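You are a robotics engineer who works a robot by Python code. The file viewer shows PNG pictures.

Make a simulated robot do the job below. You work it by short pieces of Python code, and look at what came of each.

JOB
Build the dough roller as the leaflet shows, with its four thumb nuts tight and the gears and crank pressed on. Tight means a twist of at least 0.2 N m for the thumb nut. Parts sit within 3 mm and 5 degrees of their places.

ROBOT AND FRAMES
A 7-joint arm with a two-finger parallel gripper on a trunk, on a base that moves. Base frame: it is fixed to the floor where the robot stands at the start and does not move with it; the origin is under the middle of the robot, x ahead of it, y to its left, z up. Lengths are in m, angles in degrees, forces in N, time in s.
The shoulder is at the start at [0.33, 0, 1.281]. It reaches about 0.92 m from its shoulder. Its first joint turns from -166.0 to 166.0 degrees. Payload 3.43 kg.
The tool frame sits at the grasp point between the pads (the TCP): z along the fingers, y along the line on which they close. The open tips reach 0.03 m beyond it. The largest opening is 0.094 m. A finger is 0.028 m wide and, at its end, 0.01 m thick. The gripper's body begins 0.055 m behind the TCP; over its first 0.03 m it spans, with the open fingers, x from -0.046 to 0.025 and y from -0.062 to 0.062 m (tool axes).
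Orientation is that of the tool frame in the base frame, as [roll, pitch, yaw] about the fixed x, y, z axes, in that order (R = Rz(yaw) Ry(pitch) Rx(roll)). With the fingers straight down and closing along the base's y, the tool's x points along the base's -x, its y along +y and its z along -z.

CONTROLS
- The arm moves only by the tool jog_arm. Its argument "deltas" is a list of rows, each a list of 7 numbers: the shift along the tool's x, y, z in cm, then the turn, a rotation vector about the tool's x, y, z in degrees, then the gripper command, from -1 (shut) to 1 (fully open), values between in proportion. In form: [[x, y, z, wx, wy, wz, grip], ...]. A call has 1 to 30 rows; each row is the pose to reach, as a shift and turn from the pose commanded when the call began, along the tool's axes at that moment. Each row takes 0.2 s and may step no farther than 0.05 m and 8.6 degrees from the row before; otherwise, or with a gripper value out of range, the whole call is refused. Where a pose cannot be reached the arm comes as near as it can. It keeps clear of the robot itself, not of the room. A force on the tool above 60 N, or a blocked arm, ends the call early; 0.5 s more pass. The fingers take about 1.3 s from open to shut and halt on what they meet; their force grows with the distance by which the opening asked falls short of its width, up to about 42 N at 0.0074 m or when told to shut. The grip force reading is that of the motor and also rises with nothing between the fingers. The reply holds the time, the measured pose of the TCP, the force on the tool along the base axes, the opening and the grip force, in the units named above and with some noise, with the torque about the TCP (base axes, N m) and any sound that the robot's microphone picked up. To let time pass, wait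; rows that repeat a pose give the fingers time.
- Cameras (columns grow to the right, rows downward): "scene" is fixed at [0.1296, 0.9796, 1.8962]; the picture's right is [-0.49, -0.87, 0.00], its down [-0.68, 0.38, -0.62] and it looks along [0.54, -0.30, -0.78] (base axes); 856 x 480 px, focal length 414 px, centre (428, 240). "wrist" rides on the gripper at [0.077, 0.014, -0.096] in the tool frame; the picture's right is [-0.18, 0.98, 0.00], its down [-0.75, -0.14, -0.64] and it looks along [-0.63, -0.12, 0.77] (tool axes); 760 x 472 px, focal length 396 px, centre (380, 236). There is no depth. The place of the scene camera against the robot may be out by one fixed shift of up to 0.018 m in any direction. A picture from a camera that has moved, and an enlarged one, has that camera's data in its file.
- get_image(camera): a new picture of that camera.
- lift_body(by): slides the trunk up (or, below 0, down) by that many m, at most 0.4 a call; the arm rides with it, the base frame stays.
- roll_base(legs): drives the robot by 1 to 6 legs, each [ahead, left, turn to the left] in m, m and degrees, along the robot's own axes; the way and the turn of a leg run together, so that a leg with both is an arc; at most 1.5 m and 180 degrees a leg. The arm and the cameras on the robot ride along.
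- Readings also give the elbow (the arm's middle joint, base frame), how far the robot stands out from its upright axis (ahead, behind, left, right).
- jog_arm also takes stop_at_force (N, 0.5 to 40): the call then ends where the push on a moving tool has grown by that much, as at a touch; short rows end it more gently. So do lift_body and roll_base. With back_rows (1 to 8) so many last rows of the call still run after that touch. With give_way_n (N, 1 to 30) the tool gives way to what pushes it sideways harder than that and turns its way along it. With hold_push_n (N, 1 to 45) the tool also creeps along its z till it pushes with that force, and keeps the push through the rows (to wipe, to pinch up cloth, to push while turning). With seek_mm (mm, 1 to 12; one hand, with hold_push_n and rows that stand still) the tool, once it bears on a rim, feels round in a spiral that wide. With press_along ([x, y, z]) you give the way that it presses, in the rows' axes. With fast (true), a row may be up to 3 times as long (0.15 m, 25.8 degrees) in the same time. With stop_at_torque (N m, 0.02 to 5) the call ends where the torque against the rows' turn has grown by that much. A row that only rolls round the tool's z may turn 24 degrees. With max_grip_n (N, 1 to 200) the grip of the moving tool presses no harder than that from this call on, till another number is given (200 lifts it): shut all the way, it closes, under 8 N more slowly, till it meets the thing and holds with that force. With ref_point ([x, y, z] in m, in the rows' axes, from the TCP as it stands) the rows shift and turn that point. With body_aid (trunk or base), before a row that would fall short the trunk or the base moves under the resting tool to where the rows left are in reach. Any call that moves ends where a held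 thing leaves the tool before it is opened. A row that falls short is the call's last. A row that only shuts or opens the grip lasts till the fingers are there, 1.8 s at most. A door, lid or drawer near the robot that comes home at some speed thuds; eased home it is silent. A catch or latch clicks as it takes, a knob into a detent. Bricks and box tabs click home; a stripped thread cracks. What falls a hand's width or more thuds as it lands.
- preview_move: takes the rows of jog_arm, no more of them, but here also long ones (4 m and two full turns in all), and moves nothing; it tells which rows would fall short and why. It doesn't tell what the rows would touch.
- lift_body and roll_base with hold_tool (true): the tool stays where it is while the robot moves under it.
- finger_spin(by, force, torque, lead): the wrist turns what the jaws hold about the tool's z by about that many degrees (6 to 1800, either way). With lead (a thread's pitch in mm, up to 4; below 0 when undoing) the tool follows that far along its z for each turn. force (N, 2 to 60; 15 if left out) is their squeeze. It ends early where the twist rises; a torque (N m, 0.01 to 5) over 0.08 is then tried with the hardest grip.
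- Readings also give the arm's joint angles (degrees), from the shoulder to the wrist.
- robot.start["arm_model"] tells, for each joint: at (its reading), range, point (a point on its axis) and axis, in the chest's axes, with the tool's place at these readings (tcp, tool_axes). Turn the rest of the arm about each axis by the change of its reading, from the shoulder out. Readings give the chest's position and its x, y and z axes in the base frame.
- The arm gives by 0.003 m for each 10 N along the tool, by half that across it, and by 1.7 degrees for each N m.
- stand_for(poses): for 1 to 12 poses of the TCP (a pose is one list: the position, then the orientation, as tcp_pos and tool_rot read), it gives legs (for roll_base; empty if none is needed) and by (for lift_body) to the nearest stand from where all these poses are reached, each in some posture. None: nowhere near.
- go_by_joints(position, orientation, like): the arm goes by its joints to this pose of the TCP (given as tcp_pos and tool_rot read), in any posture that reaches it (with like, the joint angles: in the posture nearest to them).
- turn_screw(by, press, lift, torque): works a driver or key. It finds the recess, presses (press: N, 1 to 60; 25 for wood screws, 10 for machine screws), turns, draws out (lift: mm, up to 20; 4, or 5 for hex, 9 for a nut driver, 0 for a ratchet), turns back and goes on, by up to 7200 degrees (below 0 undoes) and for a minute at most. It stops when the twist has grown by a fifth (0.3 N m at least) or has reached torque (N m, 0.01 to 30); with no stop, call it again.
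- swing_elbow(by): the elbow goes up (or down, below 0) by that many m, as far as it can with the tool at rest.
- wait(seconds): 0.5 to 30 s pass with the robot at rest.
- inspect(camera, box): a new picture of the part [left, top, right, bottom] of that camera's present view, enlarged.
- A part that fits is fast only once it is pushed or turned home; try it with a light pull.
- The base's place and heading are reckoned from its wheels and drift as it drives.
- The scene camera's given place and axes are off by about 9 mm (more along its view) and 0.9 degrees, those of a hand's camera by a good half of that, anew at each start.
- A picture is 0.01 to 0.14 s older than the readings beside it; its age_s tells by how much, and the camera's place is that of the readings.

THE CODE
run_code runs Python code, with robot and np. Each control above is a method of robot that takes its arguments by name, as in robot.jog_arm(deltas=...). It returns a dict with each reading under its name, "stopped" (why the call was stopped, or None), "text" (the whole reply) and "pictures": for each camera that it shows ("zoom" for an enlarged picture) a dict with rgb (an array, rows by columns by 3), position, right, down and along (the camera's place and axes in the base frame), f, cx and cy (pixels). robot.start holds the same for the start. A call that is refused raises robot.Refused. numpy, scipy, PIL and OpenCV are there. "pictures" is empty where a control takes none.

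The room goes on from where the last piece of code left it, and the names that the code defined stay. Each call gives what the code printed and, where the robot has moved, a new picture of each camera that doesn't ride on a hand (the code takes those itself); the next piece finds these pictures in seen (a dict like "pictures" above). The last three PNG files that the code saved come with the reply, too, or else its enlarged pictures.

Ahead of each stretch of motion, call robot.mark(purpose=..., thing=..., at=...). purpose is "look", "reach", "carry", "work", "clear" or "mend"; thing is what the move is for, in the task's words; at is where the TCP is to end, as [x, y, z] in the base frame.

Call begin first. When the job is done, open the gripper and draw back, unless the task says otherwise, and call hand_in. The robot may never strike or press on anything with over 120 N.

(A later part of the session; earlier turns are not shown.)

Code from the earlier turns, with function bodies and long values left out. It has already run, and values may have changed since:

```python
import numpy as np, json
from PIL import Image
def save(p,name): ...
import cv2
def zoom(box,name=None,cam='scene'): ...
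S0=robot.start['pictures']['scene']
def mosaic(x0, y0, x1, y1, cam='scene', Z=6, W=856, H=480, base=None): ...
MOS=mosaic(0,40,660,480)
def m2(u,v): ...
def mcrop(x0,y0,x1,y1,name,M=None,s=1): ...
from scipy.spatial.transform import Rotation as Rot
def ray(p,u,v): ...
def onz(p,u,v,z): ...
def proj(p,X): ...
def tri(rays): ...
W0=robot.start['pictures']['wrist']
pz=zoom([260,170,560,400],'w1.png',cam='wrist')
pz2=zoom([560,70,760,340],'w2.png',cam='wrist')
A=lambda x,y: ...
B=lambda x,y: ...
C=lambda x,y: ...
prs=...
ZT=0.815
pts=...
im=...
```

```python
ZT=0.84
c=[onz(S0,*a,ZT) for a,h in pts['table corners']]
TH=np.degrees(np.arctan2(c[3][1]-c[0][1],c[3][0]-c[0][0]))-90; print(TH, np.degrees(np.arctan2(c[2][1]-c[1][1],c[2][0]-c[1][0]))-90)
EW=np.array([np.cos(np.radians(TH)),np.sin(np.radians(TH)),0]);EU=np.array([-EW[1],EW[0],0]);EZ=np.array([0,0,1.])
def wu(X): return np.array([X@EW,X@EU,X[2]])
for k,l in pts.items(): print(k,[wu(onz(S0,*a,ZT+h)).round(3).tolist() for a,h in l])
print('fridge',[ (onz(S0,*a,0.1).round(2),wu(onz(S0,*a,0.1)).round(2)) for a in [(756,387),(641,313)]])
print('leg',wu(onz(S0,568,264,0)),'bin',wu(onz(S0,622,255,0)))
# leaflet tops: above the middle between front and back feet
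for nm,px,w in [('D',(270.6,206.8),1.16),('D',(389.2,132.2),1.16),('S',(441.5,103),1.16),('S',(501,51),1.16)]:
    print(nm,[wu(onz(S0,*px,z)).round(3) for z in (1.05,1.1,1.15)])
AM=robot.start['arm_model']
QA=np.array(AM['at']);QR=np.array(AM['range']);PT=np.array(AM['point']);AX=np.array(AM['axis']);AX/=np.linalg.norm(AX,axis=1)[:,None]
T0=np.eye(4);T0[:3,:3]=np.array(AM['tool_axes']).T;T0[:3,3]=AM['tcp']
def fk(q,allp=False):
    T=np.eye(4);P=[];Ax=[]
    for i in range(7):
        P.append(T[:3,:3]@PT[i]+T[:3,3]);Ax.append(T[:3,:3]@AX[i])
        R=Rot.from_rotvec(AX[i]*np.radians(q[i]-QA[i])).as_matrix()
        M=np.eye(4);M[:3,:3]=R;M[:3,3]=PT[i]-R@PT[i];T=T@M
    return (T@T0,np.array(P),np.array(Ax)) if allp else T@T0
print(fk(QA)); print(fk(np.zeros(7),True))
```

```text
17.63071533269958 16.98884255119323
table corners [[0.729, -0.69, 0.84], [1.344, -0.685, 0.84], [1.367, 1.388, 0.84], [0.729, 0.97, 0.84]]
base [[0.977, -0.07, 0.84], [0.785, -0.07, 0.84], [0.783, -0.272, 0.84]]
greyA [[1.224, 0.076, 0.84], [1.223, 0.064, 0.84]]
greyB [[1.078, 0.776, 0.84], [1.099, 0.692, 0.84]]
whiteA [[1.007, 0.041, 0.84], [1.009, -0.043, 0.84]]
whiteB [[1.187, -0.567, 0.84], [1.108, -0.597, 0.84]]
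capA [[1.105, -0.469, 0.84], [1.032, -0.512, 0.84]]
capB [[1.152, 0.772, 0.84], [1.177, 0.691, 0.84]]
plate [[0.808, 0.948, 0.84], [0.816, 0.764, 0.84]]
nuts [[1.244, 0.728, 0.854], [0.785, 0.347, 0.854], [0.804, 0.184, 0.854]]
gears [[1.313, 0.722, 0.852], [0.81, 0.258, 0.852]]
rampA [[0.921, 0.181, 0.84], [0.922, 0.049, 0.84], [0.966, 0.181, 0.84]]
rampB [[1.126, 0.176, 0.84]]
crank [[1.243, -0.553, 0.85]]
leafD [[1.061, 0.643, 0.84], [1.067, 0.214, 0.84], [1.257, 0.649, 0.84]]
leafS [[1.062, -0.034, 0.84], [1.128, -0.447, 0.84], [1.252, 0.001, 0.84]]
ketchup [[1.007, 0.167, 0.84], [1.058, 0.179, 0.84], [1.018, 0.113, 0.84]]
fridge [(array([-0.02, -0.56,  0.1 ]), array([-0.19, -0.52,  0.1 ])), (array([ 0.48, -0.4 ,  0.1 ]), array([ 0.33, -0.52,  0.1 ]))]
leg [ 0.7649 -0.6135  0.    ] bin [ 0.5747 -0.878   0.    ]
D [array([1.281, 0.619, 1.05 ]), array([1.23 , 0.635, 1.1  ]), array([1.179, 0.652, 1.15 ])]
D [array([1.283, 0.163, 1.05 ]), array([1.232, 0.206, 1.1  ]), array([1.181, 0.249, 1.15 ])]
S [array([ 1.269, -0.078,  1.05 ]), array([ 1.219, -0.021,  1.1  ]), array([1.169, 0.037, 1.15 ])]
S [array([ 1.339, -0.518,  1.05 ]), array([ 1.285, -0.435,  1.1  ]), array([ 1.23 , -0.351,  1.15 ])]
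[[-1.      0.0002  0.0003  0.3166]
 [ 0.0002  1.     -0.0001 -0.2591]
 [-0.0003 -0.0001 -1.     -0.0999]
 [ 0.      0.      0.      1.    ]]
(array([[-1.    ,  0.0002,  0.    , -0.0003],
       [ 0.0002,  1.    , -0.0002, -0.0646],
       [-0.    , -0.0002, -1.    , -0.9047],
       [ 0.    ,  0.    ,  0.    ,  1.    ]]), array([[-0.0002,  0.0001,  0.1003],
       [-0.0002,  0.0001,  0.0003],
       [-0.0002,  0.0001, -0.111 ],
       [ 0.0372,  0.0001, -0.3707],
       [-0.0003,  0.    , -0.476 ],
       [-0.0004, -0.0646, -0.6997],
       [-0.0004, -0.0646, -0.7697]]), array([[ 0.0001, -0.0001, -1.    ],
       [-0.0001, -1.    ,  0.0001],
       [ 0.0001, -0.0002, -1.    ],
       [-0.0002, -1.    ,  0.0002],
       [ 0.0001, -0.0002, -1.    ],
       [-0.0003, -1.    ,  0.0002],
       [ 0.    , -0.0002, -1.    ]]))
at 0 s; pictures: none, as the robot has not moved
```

```python
def Tof(r):
    T=np.eye(4);T[:3,:3]=Rot.from_euler('xyz',r['tool_rot'],degrees=True).as_matrix();T[:3,3]=r['tcp_pos'];return T
def camT(p):
    T=np.eye(4);T[:3,0]=p['right'];T[:3,1]=p['down'];T[:3,2]=p['along'];T[:3,3]=p['position'];return T
r=robot.get_image(camera='wrist'); print(r.keys()); print(r['text'])
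HE0=np.linalg.inv(Tof(robot.start))@camT(W0); print(HE0)
pl=zoom([150,170,290,300],cam='wrist'); pr=zoom([480,120,620,250],cam='wrist')
def toolcam(p,HE): 
    q=dict(p);q['position']=HE[:3,3];q['right']=HE[:3,0];q['down']=HE[:3,1];q['along']=HE[:3,2];return q
def drawpts(p,X,col=(255,0,0),im=None,r=3):
    im=p['rgb'].copy() if im is None else im
    for u,v in np.atleast_2d(proj(p,X)): 
        if abs(u)<1e4 and abs(v)<1e4: cv2.circle(im,(int(round(u)),int(round(v))),r,col,1,cv2.LINE_AA)
    return im
X=[[x,y,z] for x in(-.014,0,.014) for y in(-.047,.047) for z in(.03,0)]
Image.fromarray(np.vstack([drawpts(toolcam(pl,HE0),X),drawpts(toolcam(pr,HE0),X)])).save('a.png')
for p in(pl,pr):print({k:p[k] for k in('f','cx','cy')})
```

```text
dict_keys(['stopped', 'text', 'taken', 'pictures'])
taken
[[-0.1856 -0.7522 -0.6322  0.0777]
 [ 0.9827 -0.142  -0.1195  0.0156]
 [ 0.     -0.6433  0.7656 -0.0957]
 [ 0.      0.      0.      1.    ]]
{'f': 1436.0, 'cx': 960.9, 'cy': 239.6}
{'f': 1436.0, 'cx': -237.2, 'cy': 421.2}
at 0 s; pictures: a.png
```

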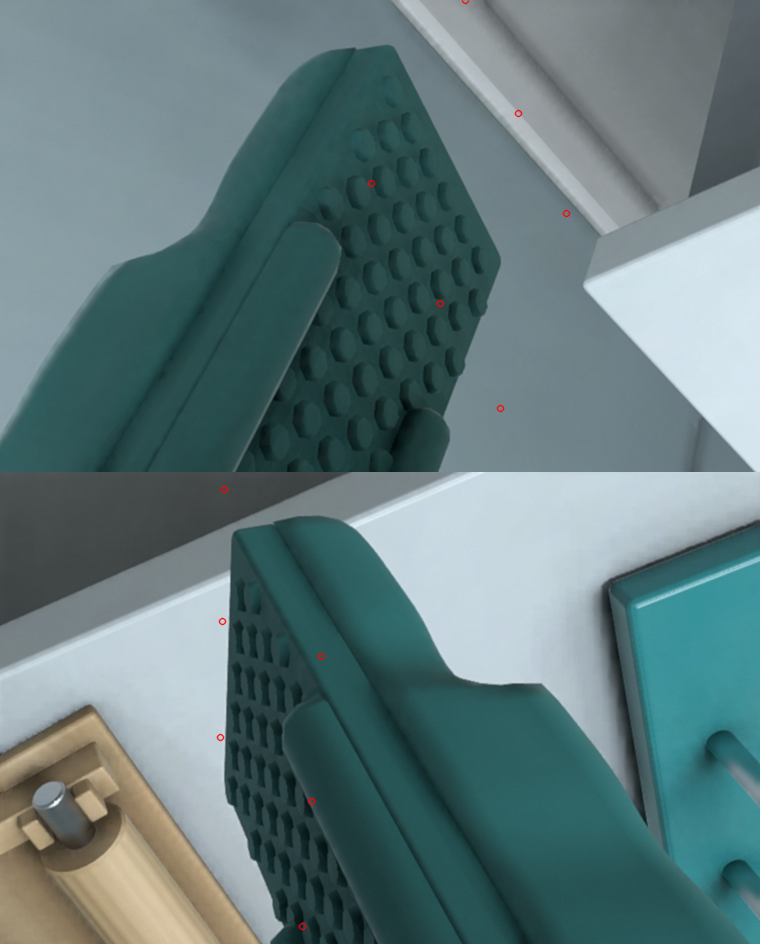

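```python
from scipy.optimize import least_squares
def HEof(x):
    H=HE0.copy();H[:3,3]=np.array([0.077,0.014,-0.096])+x[:3];H[:3,:3]=Rot.from_rotvec(x[3:6]).as_matrix()@HE0[:3,:3];return H
obs=[(pl,(393,45),(1,-1)),(pl,(501,262),(-1,-1)),(pr,(234,63),(1,1)),(pr,(226,325),(-1,1))]
for hy in(0.047,0.048,0.049):
  def f(x):
    H=HEof(x);res=[]
    for p,uv,(sx,sy) in obs: res+=list((proj(toolcam(p,H),[sx*x[6],sy*hy,0.03])-uv)/2)
    return np.r_[res,x[3:6]/0.006]
  s=least_squares(f,np.r_[np.zeros(6),0.014]);print(hy,s.x,s.fun)
```

```text
0.047 [-0.0024  0.0043  0.0132  0.0084  0.0022 -0.01    0.0137] [-0.7887 -0.3929  0.962   1.0997  0.1956  0.6758 -0.2887 -1.3785  1.3967  0.3732 -1.6702]
0.048 [-0.0008  0.0047  0.0108  0.0084  0.0022 -0.01    0.014 ] [-0.7887 -0.3929  0.962   1.0997  0.1956  0.6758 -0.2887 -1.3785  1.3967  0.3732 -1.6702]
0.049 [ 0.0008  0.0051  0.0084  0.0084  0.0022 -0.01    0.0142] [-0.7887 -0.3929  0.962   1.0997  0.1956  0.6758 -0.2887 -1.3785  1.3967  0.3732 -1.6702]
at 0 s; pictures: none, as the robot has not moved
```

```python
def Rdown(face,tilt=0,side=0):
    # fingers down; 'face' = heading (deg, from the table's depth axis) of the tool's -x; tilt>0 swings the fingertips toward 'face'
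    return (Rot.from_euler('z',TH+face,degrees=True)*Rot.from_euler('y',-tilt,degrees=True)*Rot.from_euler('x',side,degrees=True)).as_matrix()@np.diag([-1.,1,-1])
def P(w,u,z): return EW*w+EU*u+EZ*z
def pose(p,R):
    T=np.eye(4);T[:3,:3]=R;T[:3,3]=p;return T
def chestT(w,u,hd,z=1.28):
    return pose(P(w,u,z),Rot.from_euler('z',TH+hd,degrees=True).as_matrix())
def ik(Tc,q0,it=150,qref=None):
    q=np.array(q0,float)
    for i in range(it):
        T,Pj,Aj=fk(q,True)
        e=np.r_[Tc[:3,3]-T[:3,3],0.3*Rot.from_matrix(Tc[:3,:3]@T[:3,:3].T).as_rotvec()]
        J=np.vstack([np.cross(Aj,T[:3,3]-Pj).T,0.3*Aj.T])
        Ji=J.T@np.linalg.inv(J@J.T+1e-5*np.eye(6))
        m=(q-QR.mean(1))/(np.diff(QR,axis=1)[:,0]/2)
        dq=Ji@e+(np.eye(7)-Ji@J)@(-0.1*m**9)*(i<it-15)
        dq*=min(1,0.2/np.abs(dq).max())
        q=np.clip(q+np.degrees(dq),QR[:,0],QR[:,1])
    return q,np.linalg.norm(e),Pj
def chk(C,name,T,q0=QA):
    q,e,Pj=ik(np.linalg.inv(C)@T,q0,60)
    print(f'{name:12s}',q.round(0),round(e,4),'elbow',wu(C[:3,:3]@Pj[3]+C[:3,3]).round(2));return q
tl={'greyA':pose(P(1.265,.07,.905),Rdown(0)),'greyA up':pose(P(1.22,.07,1.05),Rdown(0)),
'left hi':pose(P(.881,-.091,1.10),Rdown(0)),'left lo':pose(P(.881,-.091,.92),Rdown(0)),
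'right hi':pose(P(.881,-.251,1.10),Rdown(0)),'right lo':pose(P(.881,-.251,.92),Rdown(0)),
'greyB':pose(P(1.10,.735,.905),Rdown(-76)),'capB':pose(P(1.17,.735,.875),Rdown(-76)),
'plate':pose(P(.855,.86,.88),Rdown(-88)),'nutC':pose(P(1.244,.728,.873),Rdown(-76)),'blackgear':pose(P(1.313,.722,.873),Rdown(-76))}
for st in[(.70,.25,0),(.66,.30,0)]:
    print(st);C=chestT(*st)
    for k,T in tl.items(): chk(C,k,T)
```

```text
(0.7, 0.25, 0)
greyA        [ 54.  72. -96.  84.  73. -82.  32.] 0.0 elbow [ 0.94 -0.01  1.16]
greyA up     [ 63.  89. -93. 103.  88. -87.  40.] 0.0 elbow [ 0.9  -0.06  1.27]
left hi      [122.  95. -88. 138.  95. -88.  16.] 0.0 elbow [ 0.54 -0.08  1.31]
left lo      [ 122.   74. -111.  131.   64.  -86.   13.] 0.0 elbow [ 0.54 -0.07  1.17]
right hi     [116.  93. -89. 107.  94. -90.  -9.] 0.0 elbow [ 0.57 -0.1   1.3 ]
right lo     [115.  73. -99. 101.  72. -85. -12.] 0.0 elbow [ 0.58 -0.08  1.17]
greyB        [-21.  64. -79.  71.  62. -91. 165.] 0.0 elbow [1.   0.41 1.12]
capB         [-29.  70. -85.  44.  72. -79. 150.] 0.0 elbow [0.99 0.45 1.15]
plate        [ -78.   46.   -8.   57.    6. -102.  172.] 0.0046 elbow [0.76 0.54 1.05]
nutC         [-39.  74. -96.  15.  91. -73. 131.] 0.0352 elbow [0.98 0.48 1.18]
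blackgear    [-30.  75. -97.  25.  90. -72. 132.] 0.084 elbow [0.97 0.49 1.18]
(0.66, 0.3, 0)
greyA        [ 48.  73. -92.  65.  76. -81.  19.] 0.0 elbow [0.93 0.06 1.17]
greyA up     [ 59.  88. -92.  88.  88. -88.  29.] 0.0 elbow [0.88 0.   1.27]
left hi      [115.  94. -89. 125.  94. -89.  11.] 0.0 elbow [ 0.54 -0.05  1.31]
left lo      [ 115.   73. -105.  119.   68.  -86.    7.] 0.0 elbow [ 0.54 -0.03  1.16]
right hi     [106.  93. -89.  91.  93. -91. -15.] 0.0 elbow [ 0.59 -0.07  1.3 ]
right lo     [105.  73. -95.  85.  73. -84. -19.] 0.0 elbow [ 0.6  -0.05  1.17]
greyB        [-13.  65. -82.  75.  64. -90. 162.] 0.0 elbow [0.98 0.41 1.13]
capB         [-22.  70. -86.  48.  72. -79. 147.] 0.0 elbow [0.97 0.47 1.15]
plate        [ -68.   39.  -16.   71.   11. -109.  172.] 0.0 elbow [0.75 0.55 1.01]
nutC         [-27.  75. -98.  29.  89. -73. 133.] 0.036 elbow [0.94 0.53 1.17]
blackgear    [-30.  74. -96.  16.  91. -73. 122.] 0.0867 elbow [0.97 0.48 1.18]
at 0 s; pictures: none, as the robot has not moved
```

```python
LOG=[]   # wrist pictures with poses
ST={'r':robot.start,'cmd':Tof(robot.start),'g':1.0,'epoch':0}
def brief(r):
    T=Tof(r)
    s=f"t={r['time']} tcp={r['tcp_pos']} wu={wu(T[:3,3]).round(4)} rot={r['tool_rot']} F={r['contact_force']} M={r['torque']} w={r['gripper_width']} gf={r['grasp_force']}\n  q={r['joint angles']} elbow={wu(np.array(r['elbow'])).round(2)} base={r['robot x, y, heading']} chest={r['chest position']} stopped={r['stopped']}"
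    known=('time','tcp_pos','tool_rot','contact_force','torque','gripper_width','grasp_force','joint angles','elbow','trunk travel','robot x','stands out','chest')
    ex=[l for l in r['text'].split('\n') if not l.startswith(known)]
    print(s, ex if ex else '')
def drive_to(w,u,hd,**kw):
    x,y,h=ST['r']['robot x, y, heading']; tgt=P(w,u,0)[:2]; th=np.radians(TH+hd-h)
    c,s=np.cos(np.radians(h)),np.sin(np.radians(h)); d=np.array([[c,s],[-s,c]])@(tgt-[x,y])
    if abs(th)>1e-4:
        V=np.array([[np.sin(th),-(1-np.cos(th))],[1-np.cos(th),np.sin(th)]])/th; d=np.linalg.solve(V,d)
    r=robot.roll_base(legs=[[float(d[0]),float(d[1]),float(np.degrees(th))]],**kw)
    ST['r']=r;ST['cmd']=Tof(r);ST['epoch']+=1;brief(r);print('stand',wu(np.r_[r['robot x, y, heading'][:2],0]),r['robot x, y, heading'][2]-TH,r['stands out']);return r
def wshot(name=None,Z=1):
    p=robot.get_image(camera='wrist')['pictures']['wrist']
    p=dict(p);p['T']=camT(p)@np.linalg.inv(HEN);p['epoch']=ST['epoch'];p['width']=ST['r']['gripper_width']
    if Z>1:
        p['rgb']=mosaic(0,0,760,472,cam='wrist',Z=Z,W=760,H=472,base=p);p['f']*=Z;p['cx']*=Z;p['cy']*=Z
    LOG.append(p)
    if name: save(p,name)
    return p
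HEN=HE0.copy();HEN[:3,3]=[0.077,0.014,-0.096]
for i in range(4):
    p=robot.get_image(camera='wrist')['pictures']['wrist'];print(p['position'],p['right'],p['along'])
def wfull(Z=2):
    # sharp enlarged whole wrist view from exact tiles
    b=dict(robot.get_image(camera='wrist')['pictures']['wrist'])
    out=np.zeros((472*Z,760*Z,3),np.uint8);w=760/Z;h=472/Z;info=[]
    for i in range(Z):
        for j in range(Z):
            p=zoom([j*w,i*h,(j+1)*w,(i+1)*h],cam='wrist');out[i*472:(i+1)*472,j*760:(j+1)*760]=p['rgb'];info.append((p['f'],p['cx']+j*760,p['cy']+i*472))
    b['rgb']=out;b['f'],b['cx'],b['cy']=np.mean(info,0);b['info']=info
    b['T']=camT(b)@np.linalg.inv(HEN);b['epoch']=ST['epoch'];b['width']=ST['r']['gripper_width'];LOG.append(b);return b
b=wfull();print(b['info'])
robot.mark(purpose='reach',thing='grey bearing block',at=P(1.265,.07,.905).tolist())
drive_to(0.37,0.25,0)
b=wfull();save(b,'a.png')
```

```text
[ 0.5699 -0.2447  1.2768] [ 0.1856  0.9827 -0.    ] [ 0.6322 -0.1195 -0.7656]
[ 0.5699 -0.2447  1.2768] [ 0.1856  0.9827 -0.    ] [ 0.6322 -0.1195 -0.7656]
[ 0.5699 -0.2447  1.2768] [ 0.1856  0.9827 -0.    ] [ 0.6322 -0.1195 -0.7656]
[ 0.5699 -0.2447  1.2768] [ 0.1856  0.9827 -0.    ] [ 0.6322 -0.1195 -0.7656]
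[(791.0, 760.0, 472.0), (791.0, 760.0, 472.0), (791.0, 760.0, 472.0), (791.0, 760.0, 472.0)]
t=3.3 tcp=[0.9729, 0.2937, 1.1801] wu=[ 1.0162 -0.0148  1.1801] rot=[180.0, 0.0, -162.8] F=[0.5, -0.2, -0.7] M=[-0.03, 0.0, 0.02] w=0.0939 gf=0.1
  q=[94.1, 88.1, -69.1, 130.7, 102.5, -107.0, 38.2] elbow=[ 0.71 -0.13  1.28] base=[0.2829, 0.3521, 17.6] chest=[0.5928, 0.4475, 1.281] stopped=None 
stand [0.3763 0.2499 0.    ] -0.030715332699578823 [0.697, 0.45, 0.34, 0.443]
at 3 s; pictures: scene, a.png
```

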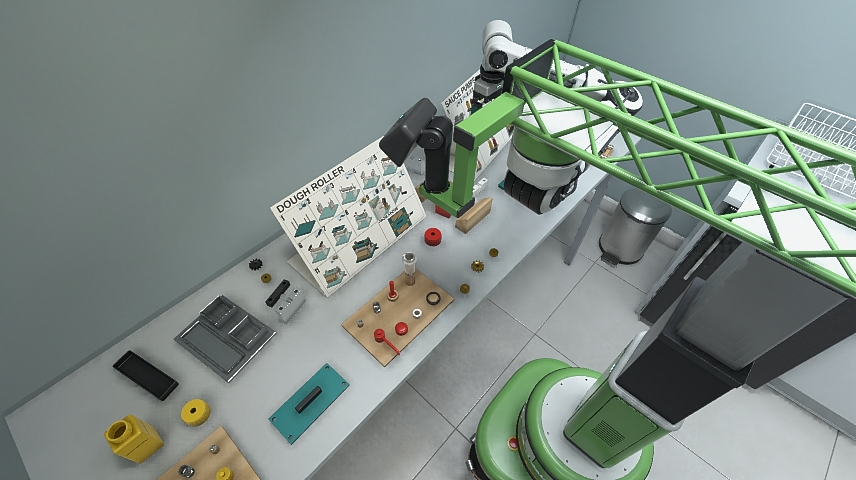

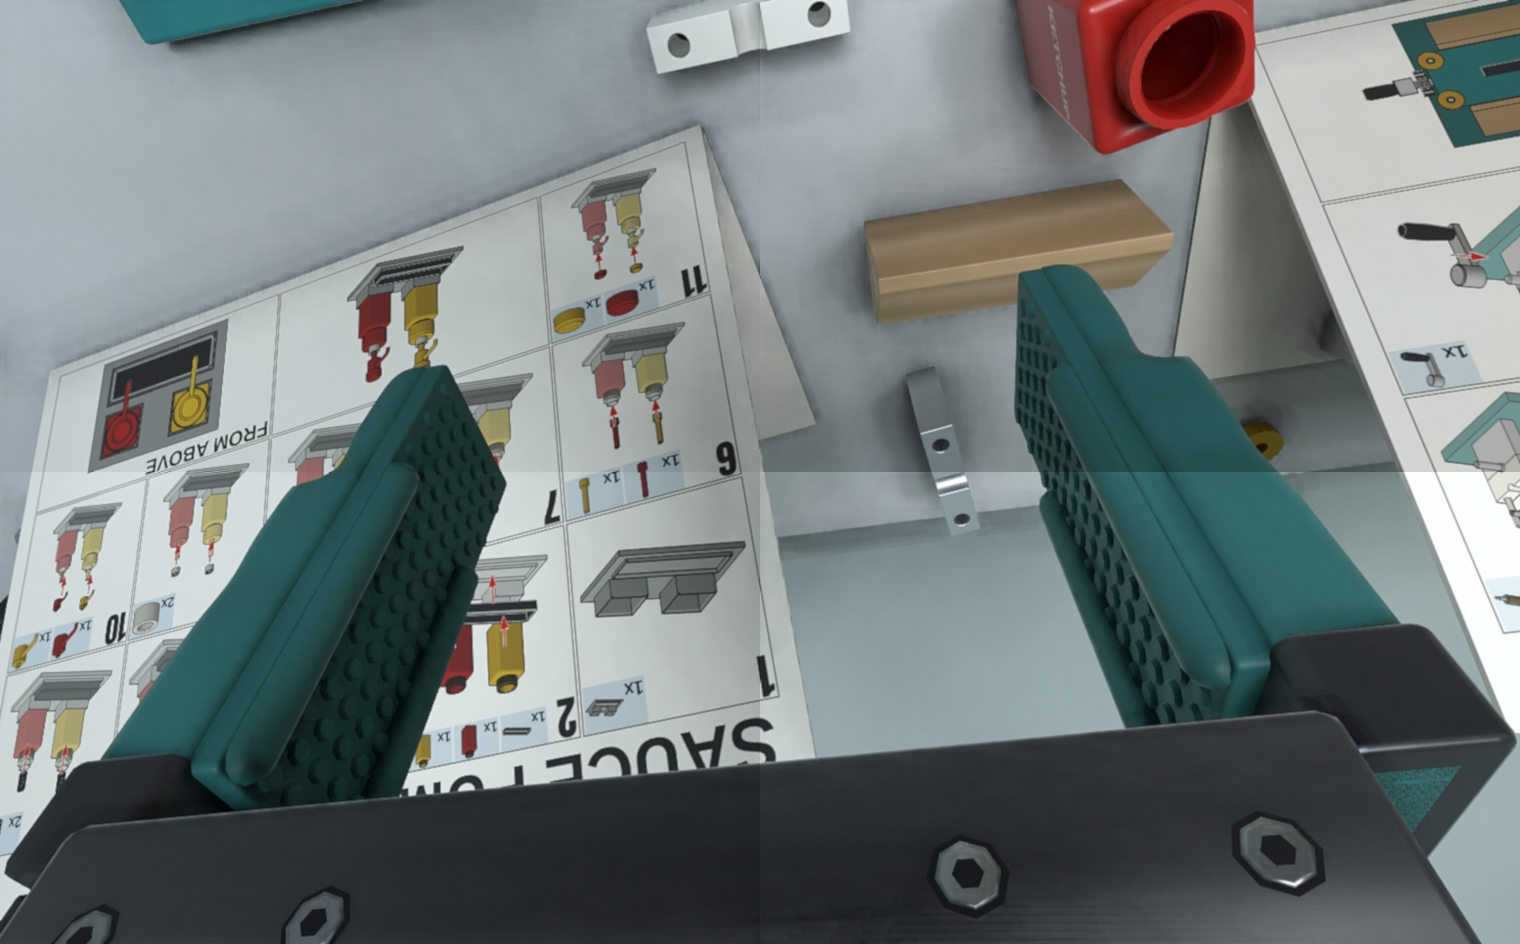

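```python
HX=np.array([0.0,0.005,0.009,0.004,0.001,-0.005]);HE=HEof(HX)
def cal(p,H=None):
    q=dict(p);M=p['T']@(HE if H is None else H);q['position']=M[:3,3];q['right']=M[:3,0];q['down']=M[:3,1];q['along']=M[:3,2];return q
b1=LOG[-1];c1=cal(b1)
prs={'greyA hole1':(A(179,601),(941,445)),'greyA hole2':(A(94,565),(962,519)),'whiteA h1':(A(564,722),(679,45)),'whiteA h2':(A(500,776),(819,14)),'leafS corner':(A(503,725),(701,126)),'leafS back':(A(237,611),(817,424)),'leafS right':(A(806,381),(51,371)),'base corner':(A(843,587),(148,43))}
for k,(a,b_) in prs.items():
    X,e=tri([ray(S0,*a),ray(c1,*b_)]);print(k,wu(X),e)
for k,uv,z in[('nutD',(1262,441),.854),('wall',(900,522),.84),('wall',(1380,463),.84),('leafD foot back',(1180,385),.84),('leafD foot back',(1355,358),.84),('leafD front',(1221,112),.84),('rampB',(878,324),.84)]: print(k,wu(onz(c1,*uv,z)))
zoom([440,10,580,130],'a.png')
```

```text
greyA hole1 [1.2503 0.0568 0.8859] [0.0015, 0.0015]
greyA hole2 [1.3135 0.0678 0.886 ] [0.0027, 0.0027]
whiteA h1 [ 1.0199 -0.0465  0.859 ] [0.006, 0.006]
whiteA h2 [1.0181 0.0184 0.8615] [0.0049, 0.0049]
leafS corner [ 1.0665 -0.0499  0.8233] [0.0057, 0.0057]
leafS back [ 1.2721 -0.019   0.8169] [0.0013, 0.0013]
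leafS right [ 1.1183 -0.4498  0.8571] [0.016, 0.016]
base corner [ 0.9751 -0.2866  0.8493] [0.0118, 0.0118]
nutD [1.3136 0.269  0.854 ]
wall [1.3574 0.0302 0.84  ]
wall [1.3617 0.3626 0.84  ]
leafD foot back [1.2685 0.2164 0.84  ]
leafD foot back [1.2675 0.3212 0.84  ]
leafD front [1.0988 0.2123 0.84  ]
rampB [1.1885 0.0294 0.84  ]
at 3 s; pictures: a.png
```

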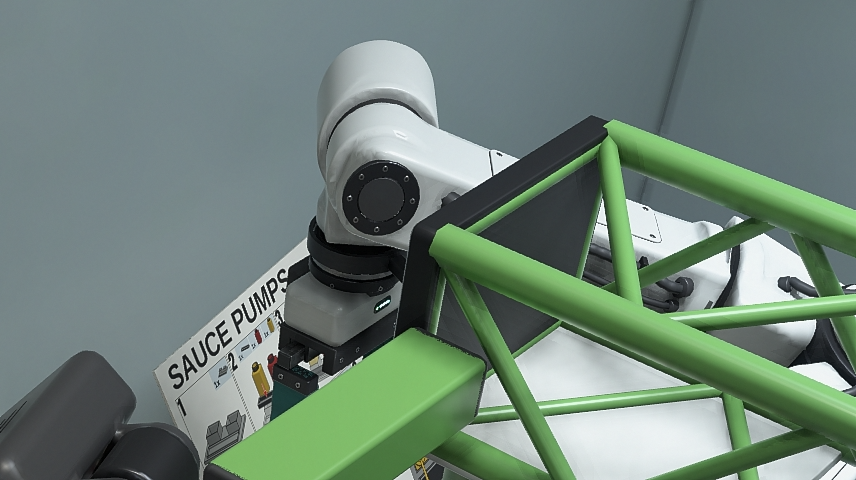

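```python
from scipy.spatial.transform import Slerp
def gcmd(w): return float(np.clip(w/0.047-1,-1,1))
def interp(Ta,Tb,s):
    rv=Rot.from_matrix(Ta[:3,:3].T@Tb[:3,:3]).as_rotvec()
    return pose(Ta[:3,3]*(1-s)+Tb[:3,3]*s,Ta[:3,:3]@Rot.from_rotvec(rv*s).as_matrix())
def dist(Ta,Tb): return np.linalg.norm(Ta[:3,3]-Tb[:3,3]),np.degrees(Rot.from_matrix(Ta[:3,:3].T@Tb[:3,:3]).magnitude())
def plan(T0_,wps,v=0.042,w=7.5,blend=0.04,ease=2.0):
    Ts=[T0_]+list(wps);dense=[Ts[0]]
    a=Ts[0]
    for i in range(1,len(Ts)):
        if i<len(Ts)-1:
            L1=max(dist(Ts[i-1],Ts[i])[0],1e-6);L2=max(dist(Ts[i],Ts[i+1])[0],1e-6)
            bl=blend[i-1] if hasattr(blend,'__len__') else blend
            b=interp(Ts[i],Ts[i-1],min(0.5,bl/L1));c=interp(Ts[i],Ts[i+1],min(0.5,bl/L2))
            dense+=[interp(a,b,s) for s in np.linspace(0,1,25)[1:]]
            dense+=[interp(interp(b,Ts[i],s),interp(Ts[i],c,s),s) for s in np.linspace(0,1,15)[1:]];a=c
        else: dense+=[interp(a,Ts[i],s) for s in np.linspace(0,1,25)[1:]]
    ds=[max(d/v,an/w,1e-9) for d,an in(dist(dense[i],dense[i+1]) for i in range(len(dense)-1))]
    S=np.r_[0,np.cumsum(ds)];L=S[-1]
    n=max(2,int(np.ceil(L+min(ease,L+0.5))));e=min(ease,n/2)
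    t=np.linspace(0,n,400);vel=np.minimum(1,np.minimum(t,n-t)/e);s=np.r_[0,np.cumsum((vel[1:]+vel[:-1])/2)];s*=L/s[-1]
    out=[]
    for k in range(1,n+1):
        sk=np.interp(k,t,s);j=min(np.searchsorted(S,sk,side='right')-1,len(ds)-1)
        out.append(interp(dense[j],dense[j+1],np.clip((sk-S[j])/ds[j],0,1)))
    return out
def torows(T0_,Ts,gs):
    rows=[]
    for T,g in zip(Ts,gs):
        D=np.linalg.inv(T0_)@T
        rows.append([*map(float,D[:3,3]*100),*map(float,np.degrees(Rot.from_matrix(D[:3,:3]).as_rotvec())),float(g)])
    return rows
def jog(Ts,gs,quiet=False,**kw):
    r=robot.jog_arm(deltas=torows(ST['cmd'],Ts,gs),**kw);ST['r']=r;ST['g']=gs[-1]
    special=any(k in kw for k in('hold_push_n','give_way_n','seek_mm'))
    M=Tof(r);d=dist(M,Ts[-1])
    ST['cmd']=M if(r['stopped'] or special or d[0]>0.006 or d[1]>2) else Ts[-1]
    if not quiet: brief(r);print('  off target mm',(wu(M[:3,3]-Ts[-1][:3,3])*1000).round(1),'deg',np.degrees(Rot.from_matrix(M[:3,:3]@Ts[-1][:3,:3].T).as_rotvec()).round(2))
    return r
def preview(wps,T0_=None,**kw):
    T0_=ST['cmd'] if T0_ is None else T0_
    Ts=plan(T0_,wps,**kw)
    if len(Ts)>30: Ts=[Ts[i] for i in np.linspace(0,len(Ts)-1,30).astype(int)]
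    r=robot.preview_move(deltas=torows(ST['cmd'],Ts,[ST['g']]*len(Ts)));print(len(Ts),r['text']);return r
def go(wps,g=None,v=0.042,w=7.5,blend=0.04,ease=2.0,gfrom=0,**kw):
    if isinstance(wps,np.ndarray): wps=[wps]
    Ts=plan(ST['cmd'],wps,v,w,blend,ease)
    gs=[ST['g'] if(g is None or i<gfrom*len(Ts)) else g for i in range(len(Ts))]
    while Ts:
        r=jog(Ts[:30],gs[:30],**kw);Ts=Ts[30:];gs=gs[30:]
        if r['stopped']: break
    return r
T1=pose(P(1.13,0.07,1.13),Rdown(-60))
preview([T1,pose(P(1.27,.068,1.0),Rdown(-80)),pose(P(1.282,.062,.9),Rdown(-80))])
go(T1)
b=wfull();save(b,'a.png');print(ST['r'].keys(), ST['r']['pictures'].keys())
```

```text
17 every row is in reach
t=5.7 tcp=[1.0558, 0.4083, 1.1309] wu=[1.1299 0.0693 1.1309] rot=[-179.7, 0.3, 137.4] F=[-0.3, 0.2, 0.0] M=[0.0, 0.02, 0.01] w=0.0939 gf=0.0
  q=[74.8, 96.5, -85.8, 122.0, 97.6, -90.5, 107.1] elbow=[ 0.83 -0.1   1.33] base=[0.2827, 0.3517, 17.6] chest=[0.593, 0.4465, 1.2853] stopped=None ["joints allow a turn about the tool's z of: [70.0, -280.0]"]
  off target mm [-0.1 -0.7  0.9] deg [-0.42 -0.02 -0.23]
dict_keys(['stopped', 'text', 'time', 'tcp_pos', 'tool_rot', 'contact_force', 'torque', 'gripper_width', 'grasp_force', 'joint angles', 'elbow', "joints allow a turn about the tool's z of", 'trunk travel left (down, up)', 'robot x, y, heading', 'stands out', 'chest position', 'chest axes', 'pictures']) dict_keys([])
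at 6 s; pictures: scene, a.png
```

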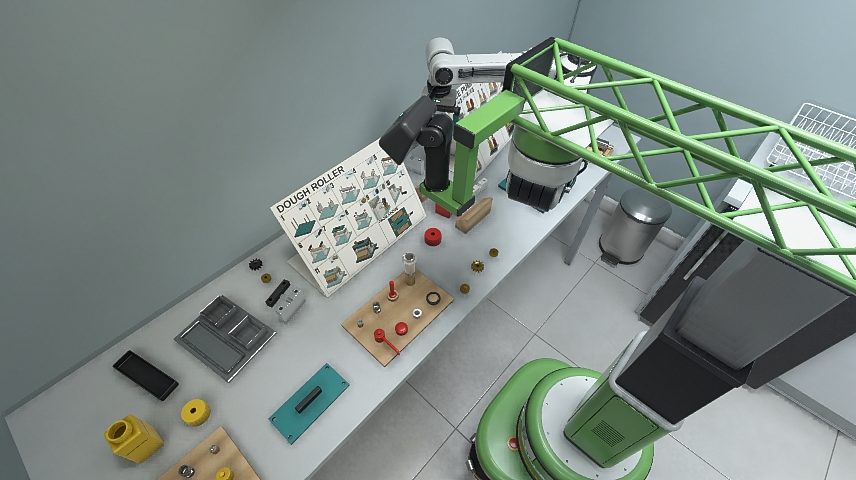

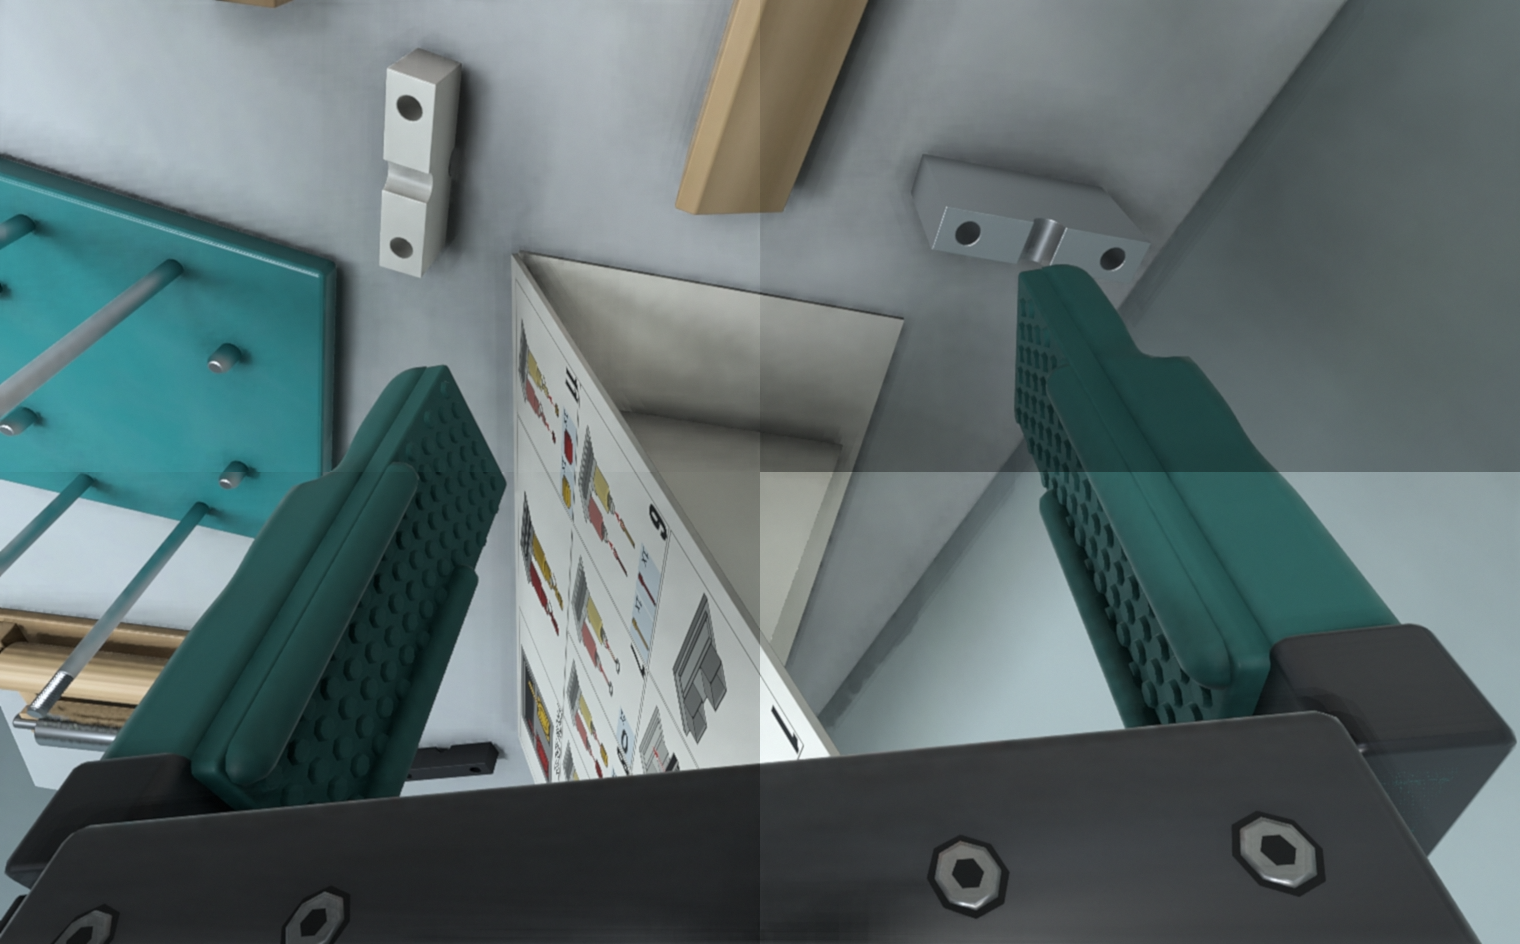

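```python
from scipy.ndimage import map_coordinates, gaussian_filter
def gray(p):
    if 'gray' not in p: p['gray']=gaussian_filter(p['rgb'].astype(np.float32).mean(2),0.8)
    return p['gray']
def ell(p,uv,r,sign=1,lo=0.5,hi=1.5,ret=False):
    # centre of a dark (sign=1) round hole; uv in pixel-index coordinates
    g=gray(p);c=np.array(uv,float)
    for it in range(3):
        an=np.linspace(0,2*np.pi,72,endpoint=False);rs=np.arange(r*lo,r*hi,0.2)
        xs=c[0]+np.outer(np.cos(an),rs);ys=c[1]+np.outer(np.sin(an),rs)
        v=map_coordinates(g,[ys,xs],order=1);d=np.gradient(gaussian_filter(v,(0,2)),axis=1)
        d=np.abs(d) if sign==0 else sign*d
        k=d.argmax(1);E=np.c_[xs[np.arange(72),k],ys[np.arange(72),k]].astype(np.float32);keep=np.ones(72,bool)
        for j in range(5):
            (cx,cy),(a,b),th=cv2.fitEllipse(E[keep]);t=np.radians(th);D=E-[cx,cy]
            rr=np.hypot((D@[np.cos(t),np.sin(t)])/(a/2),(D@[-np.sin(t),np.cos(t)])/(b/2));e=np.abs(rr-1)*r
            keep=e<max(0.3,np.percentile(e,75))
        c=np.array([cx,cy])
    return (c,(a,b,th)) if ret else c
def crops(items,name,R=30,Z=6,cols=4):
    tiles=[]
    for p,uv in items:
        M=np.array([[Z,0,-Z*(uv[0]-R)],[0,Z,-Z*(uv[1]-R)]],float)
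        t=cv2.warpAffine(p['rgb'],M,(2*R*Z,2*R*Z),flags=cv2.INTER_CUBIC)
        t=np.clip((t.astype(float)-np.percentile(t,1))*255/max(40,np.percentile(t,99)-np.percentile(t,1)),0,255).astype(np.uint8)
        cv2.drawMarker(t,(R*Z,R*Z),(255,0,0),cv2.MARKER_CROSS,14,1);cv2.putText(t,'%d: %.1f,%.1f'%(len(tiles),*uv),(4,14),0,0.5,(255,0,255),1);tiles.append(t)
    while len(tiles)%cols: tiles.append(np.zeros_like(tiles[0]))
    Image.fromarray(np.vstack([np.hstack(tiles[i:i+cols]) for i in range(0,len(tiles),cols)])).save(name)
SM=dict(S0);SM['rgb']=MOS;SM['f']=S0['f']*6;SM['cx']=S0['cx']*6;SM['cy']=(S0['cy']-40)*6
Am=lambda x,y:(390*6+x,20*6+y);Bm=lambda x,y:(220*6+x,170*6+y);Cm=lambda x,y:(x*1.25,240*6+y*1.25)
LOG.append(SM);iS=len(LOG)-1;print(iS)
OBS=[]  # (picture index, name, uv, sigma)
def add(i,name,uv,r=None,sig=None,sign=1):
    if r: uv=ell(LOG[i],uv,r,sign)
    OBS[:]=[o for o in OBS if not(o[0]==i and o[1]==name)]
    OBS.append((i,name,np.array(uv,float),sig or(0.4 if r else 1.0)))
n0=len(OBS)
add(1,'gA1',(941,445),8);add(1,'gA2',(962,519),7);add(1,'wA1',(679,45),11);add(1,'wA2',(819,14),11)
add(2,'gA1',(967,233),12);add(2,'gA2',(1112,259),12);add(2,'wA1',(401,247),10);add(2,'wA2',(409,107),12)
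add(iS,'gA1',Am(179,601),8);add(iS,'gA2',Am(94,565),7);add(iS,'wA1',Am(564,722),8);add(iS,'wA2',Am(500,776),8)
add(1,'lS_back',(817,424));add(2,'lS_back',(904,318));add(iS,'lS_back',Am(237,611))
add(1,'gA_t1',(919,429));add(2,'gA_t1',(932,248));add(1,'gA_t2',(952,424));add(2,'gA_t2',(946,206))
add(1,'gA_b2',(933,366));add(2,'gA_b2',(923,155));add(1,'gA_t3',(980,528));add(2,'gA_t3',(1149,243))
add(1,'wA_t1',(657,73));add(2,'wA_t1',(422,277));add(1,'wA_t2',(646,29));add(2,'wA_t2',(380,267))
crops([(LOG[o[0]],o[2]) for o in OBS],'a.png',R=20,Z=6,cols=7)
```

```text
3
at 6 s; pictures: a.png
```

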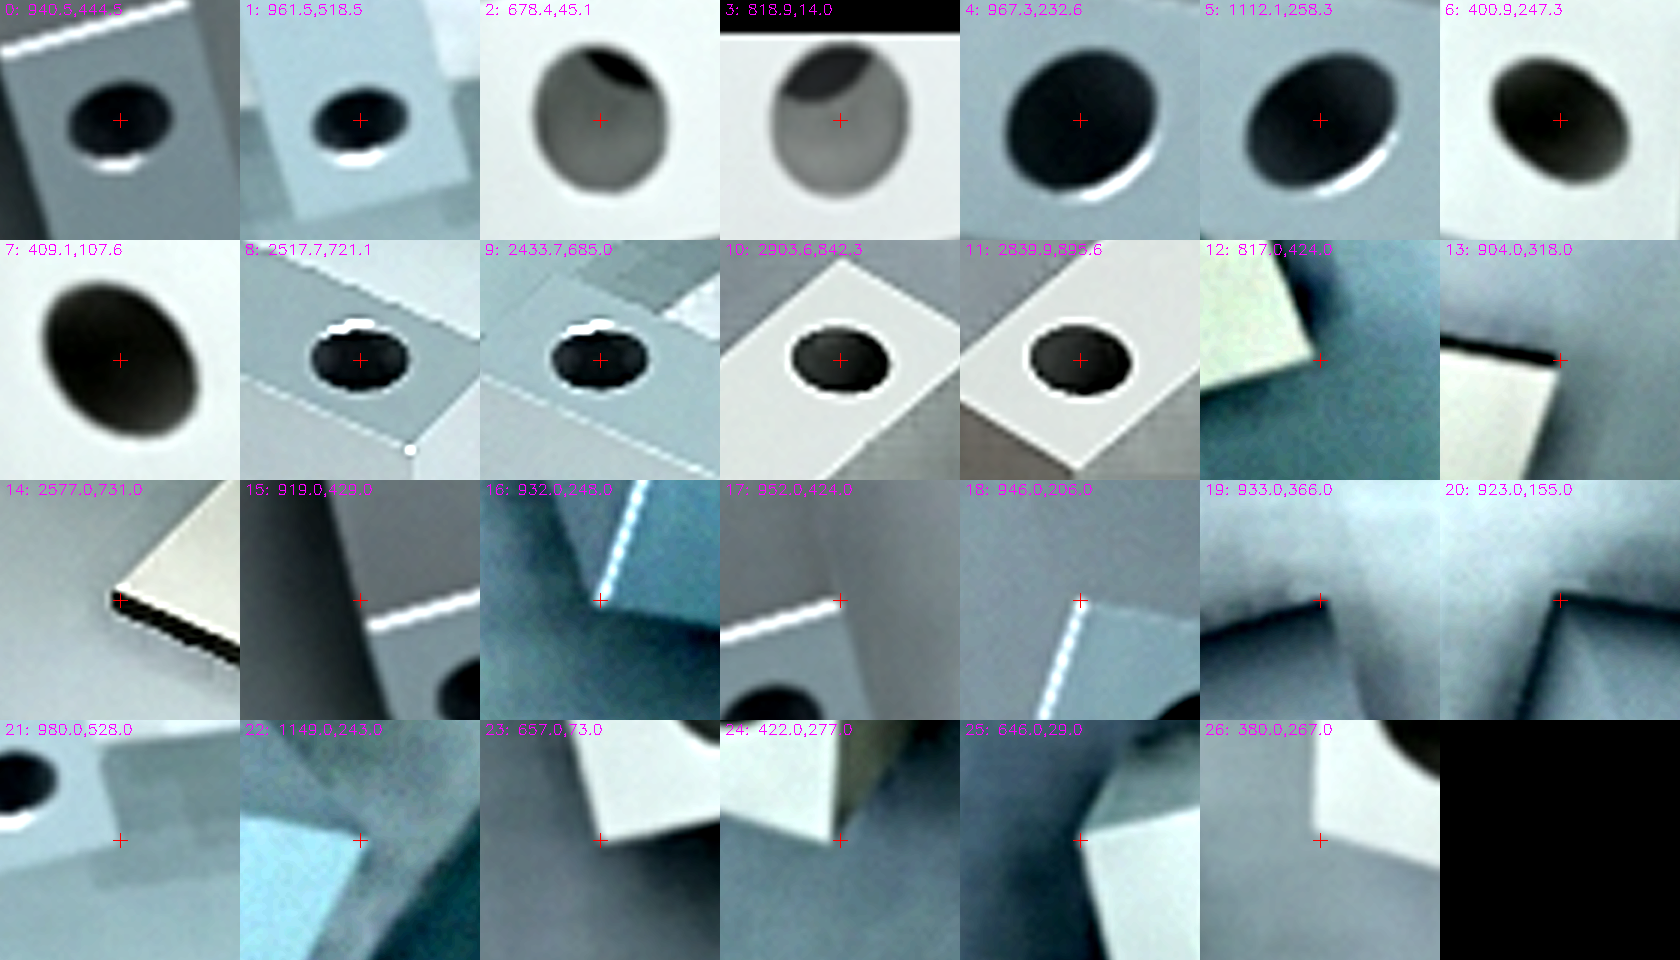

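```python
add(1,'gA_t1',(920.2,433.5));add(1,'gA_t3',(979.5,528.5));add(2,'wA_t2',(379,266));add(1,'lS_back',(816,423.5));add(2,'lS_back',(903.7,319.7));add(iS,'lS_back',(2576,729.5))
add(1,'lS_front',(701,126),sig=2);add(2,'lS_front',(513,254),sig=2);add(iS,'lS_front',Am(503,723),sig=2)
def z2full(p,uv): return (np.array(uv,float)-[p['cx'],p['cy']])*791/p['f']+[760,472]
for k,(a,p,b_) in {'tablecorner':(A(1505,468),pz,(106,160)),'rack1':(A(1280,640),pz,(504,30)),'rack2':(A(1341,538),pz,(340,124)),'steel end':(A(1340,525),pz,(376,137)),'wood end':(A(1302,584),pz,(481,80)),'steel long':(A(1018,411),pz,(540,317)),'wood long':(A(1003,478),pz,(620,263)),'cA1':(A(963,363),pz,(519,360)),'cA2':(A(874,351),pz,(575,383)),'pinFR':(A(1000,725),pz2,(634,177)),'rodFR_b':(A(1000,692),pz2,(555,218)),'rodBR_b':(A(916,646),pz2,(562,281))}.items():
    add(0,k,z2full(p,b_),sig=2);add(iS,k,(a[0]*6,(a[1]-40)*6),sig=2)
add(2,'cA2',(475,770),sig=2);add(2,'rodFR_b',(85,482),sig=2);add(2,'rodBR_b',(199,510),sig=2)
add(2,'rodBL_b',(174,268),sig=2);add(iS,'rodBL_b',Am(761,778),sig=2);add(2,'rodFL_b',(24,224),sig=2);add(iS,'rodFL_b',Am(848,829),sig=2)
add(2,'pinBR',(226,482),sig=2);add(iS,'pinBR',Am(850,643),sig=2);add(2,'pinFR',(7,429),sig=2)
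FING=[(pl,(393,45),(1,-1)),(pl,(501,262),(-1,-1)),(pr,(234,63),(1,1)),(pr,(226,325),(-1,1))]
def projT(M,p,X):
    c=(np.asarray(X,float)-M[:3,3])@M[:3,:3]
    return np.stack([p['cx']-.5+p['f']*c[...,0]/c[...,2],p['cy']-.5+p['f']*c[...,1]/c[...,2]],-1)
def dT(x,about):
    R=Rot.from_rotvec(x[3:6]).as_matrix();return pose(about+x[:3]-R@about,R)
SOL={'pts':{}};EXTRA=[]
def BA(ref=1,verbose=True,psig=(0.0003,0.0012)):
    cnt={}
    for o in OBS: cnt[o[1]]=cnt.get(o[1],0)+1
    ob=[o for o in OBS if cnt[o[1]]>1]
    names=sorted({o[1] for o in ob});pics=sorted({o[0] for o in ob if o[0]!=iS});eps=sorted({LOG[i]['epoch'] for i in pics}-{ref})
    ni={n:k for k,n in enumerate(names)};o1=14;o2=o1+6*len(pics);o3=o2+3*len(eps)
    def cams(x):
        H=HEof(x[:6]);Ms={iS:dT(x[6:12],SM['position'])@camT(SM)}
        for k,i in enumerate(pics):
            T=LOG[i]['T'];M=dT(x[o1+6*k:o1+6*k+6],T[:3,3]+[0,0,0.1])@T@H
            if LOG[i]['epoch']!=ref:
                e=x[o2+3*eps.index(LOG[i]['epoch']):][:3];M=dT(np.r_[e[:2],0,0,0,e[2]],P(.88,-.17,0))@M
            Ms[i]=M
        return H,Ms
    x0=np.zeros(o3+3*len(names));x0[:6]=HX;x0[12:14]=[0.014,0.0485];x0[6:12]=SOL.get('scene',np.zeros(6))
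    H,Ms=cams(x0)
    for n in names:
        rs=[]
        for o in ob:
            if o[1]==n:
                p=LOG[o[0]];d=Ms[o[0]][:3,:3]@np.r_[(o[2]+.5-[p['cx'],p['cy']])/p['f'],1];rs.append((Ms[o[0]][:3,3],d/np.linalg.norm(d)))
        x0[o3+3*ni[n]:][:3]=tri(rs)[0]
    grp={i:[o for o in ob if o[0]==i] for i in pics+[iS]}
    G={i:(np.array([ni[o[1]] for o in g],int),np.array([o[2] for o in g]),np.array([o[3] for o in g])) for i,g in grp.items()}
    def f(x):
        H,Ms=cams(x);X=x[o3:].reshape(-1,3);res=[]
        for i,(k,uv,sg) in G.items(): res.append(((projT(Ms[i],LOG[i],X[k])-uv)/sg[:,None]).ravel())
        for p,uv,(sx,sy) in FING: res.append((projT(H,p,[sx*x[12],sy*x[13],0.03])-uv)/3)
        res+=[x[:3]/0.008,x[3:6]/0.008,x[6:9]/0.015,x[9:12]/0.015,[(x[12]-.014)/.0007,(x[13]-.0485)/.001]]
        res.append((x[o1:o2].reshape(-1,6)/np.r_[[psig[0]]*3,[psig[1]]*3]).ravel());res.append((x[o2:o3].reshape(-1,3)/[.015,.015,.02]).ravel())
        D={n:X[k] for n,k in ni.items()}
        for fn in EXTRA: res.append(np.atleast_1d(fn(D)))
        return np.concatenate(res)
    s=least_squares(f,x0,x_scale=0.001,loss='soft_l1',f_scale=2.0);x=s.x
    cov=np.linalg.pinv(s.jac.T@s.jac);sd=np.sqrt(np.diag(cov))
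    H,Ms=cams(x);X=x[o3:].reshape(-1,3)
    SOL.update(x=x,H=H,Ms=Ms,scene=x[6:12],pts={n:X[k] for n,k in ni.items()},sd={n:sd[o3+3*k:][:3] for n,k in ni.items()},eps={e:x[o2+3*k:][:3] for k,e in enumerate(eps)})
    if verbose:
        print('cost',s.cost,'n',len(s.fun)-len(x));print('HE',x[:6],'+-',sd[:6],x[12:14]);print('scene',x[6:12],'+-',sd[6:12]);print('epochs',SOL['eps'])
        for o in ob:
            e=projT(Ms[o[0]],LOG[o[0]],SOL['pts'][o[1]])-o[2]
            if np.abs(e).max()>2.5*o[3]: print('  big',o[0],o[1],e.round(1))
    return x
def show(*pre):
    for n,X in SOL['pts'].items():
        if not pre or n.startswith(pre): print(f'{n:12s}',wu(X),(SOL['sd'][n]*1000).round(1))
EXTRA=[lambda D:[(D['gA1'][2]-D['gA2'][2])/.0002,(D['wA1'][2]-D['wA2'][2])/.0002,(D['cA1'][2]-D['cA2'][2])/.0002,(np.linalg.norm(D['gA1']-D['gA2'])-np.linalg.norm(D['wA1']-D['wA2']))/.0002]]
x=BA();show()
```

```text
cost 10.455158165678512 n 59
HE [ 0.0006  0.0048  0.0084  0.007   0.0037 -0.0105] +- [0.0013 0.0005 0.0018 0.0025 0.0029 0.0028] [0.0142 0.0489]
scene [ 0.0074  0.0014 -0.0139 -0.0202 -0.0063 -0.0091] +- [0.0071 0.0063 0.0075 0.003  0.0045 0.004 ]
epochs {0: array([ 0.0025, -0.0115, -0.0003])}
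cA1          [ 1.0375 -0.5323  0.8814] [2.7 3.8 3.1]
cA2          [ 1.0901 -0.5015  0.8814] [2.4 3.6 3.1]
gA1          [1.2251 0.0527 0.9172] [0.9 1.  1.7]
gA2          [1.2848 0.0632 0.9171] [1.1 1.1 1.8]
gA_b2        [1.2123 0.0588 0.8571] [1.1 1.1 2.5]
gA_t1        [1.2152 0.0421 0.9171] [1. 1. 2.]
gA_t2        [1.212  0.0594 0.9173] [1. 1. 2.]
gA_t3        [1.294  0.0738 0.918 ] [1.6 1.2 2.4]
lS_back      [ 1.2404 -0.0169  0.8598] [1.3 1.  2.3]
lS_front     [ 1.0494 -0.0473  0.8643] [1.1 1.1 2.2]
pinBR        [ 0.9255 -0.2218  0.8915] [1.5 2.5 2.4]
pinFR        [ 0.82   -0.2221  0.8913] [1.8 2.3 2.1]
rack1        [ 0.7445 -0.4388  0.8664] [2.7 3.6 3.3]
rack2        [ 0.7626 -0.5547  0.8688] [3.2 4.3 3.9]
rodBL_b      [ 0.9038 -0.1023  0.877 ] [1.5 1.7 2.1]
rodBR_b      [ 0.9021 -0.264   0.8789] [1.6 2.3 2.3]
rodFL_b      [ 0.843  -0.1016  0.8778] [1.8 1.8 2. ]
rodFR_b      [ 0.8421 -0.2634  0.8785] [1.8 2.4 2.3]
steel end    [ 0.7614 -0.5304  0.8947] [3.1 4.2 3.6]
steel long   [ 0.9757 -0.4968  0.8923] [2.8 3.6 3.3]
tablecorner  [ 0.7197 -0.7077  0.8648] [4.2 5.9 5.3]
wA1          [ 1.0076 -0.0459  0.8923] [1.  0.7 1.4]
wA2          [1.0068 0.0148 0.8922] [1.  0.7 1.3]
wA_t1        [ 1.0169 -0.0581  0.8907] [1.  0.8 1.7]
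wA_t2        [ 0.9992 -0.0578  0.8929] [1.  0.9 1.7]
wood end     [ 0.7511 -0.4597  0.8945] [2.8 3.7 3.3]
wood long    [ 0.9454 -0.4293  0.8906] [2.5 3.2 3. ]
at 6 s; pictures: none, as the robot has not moved
```

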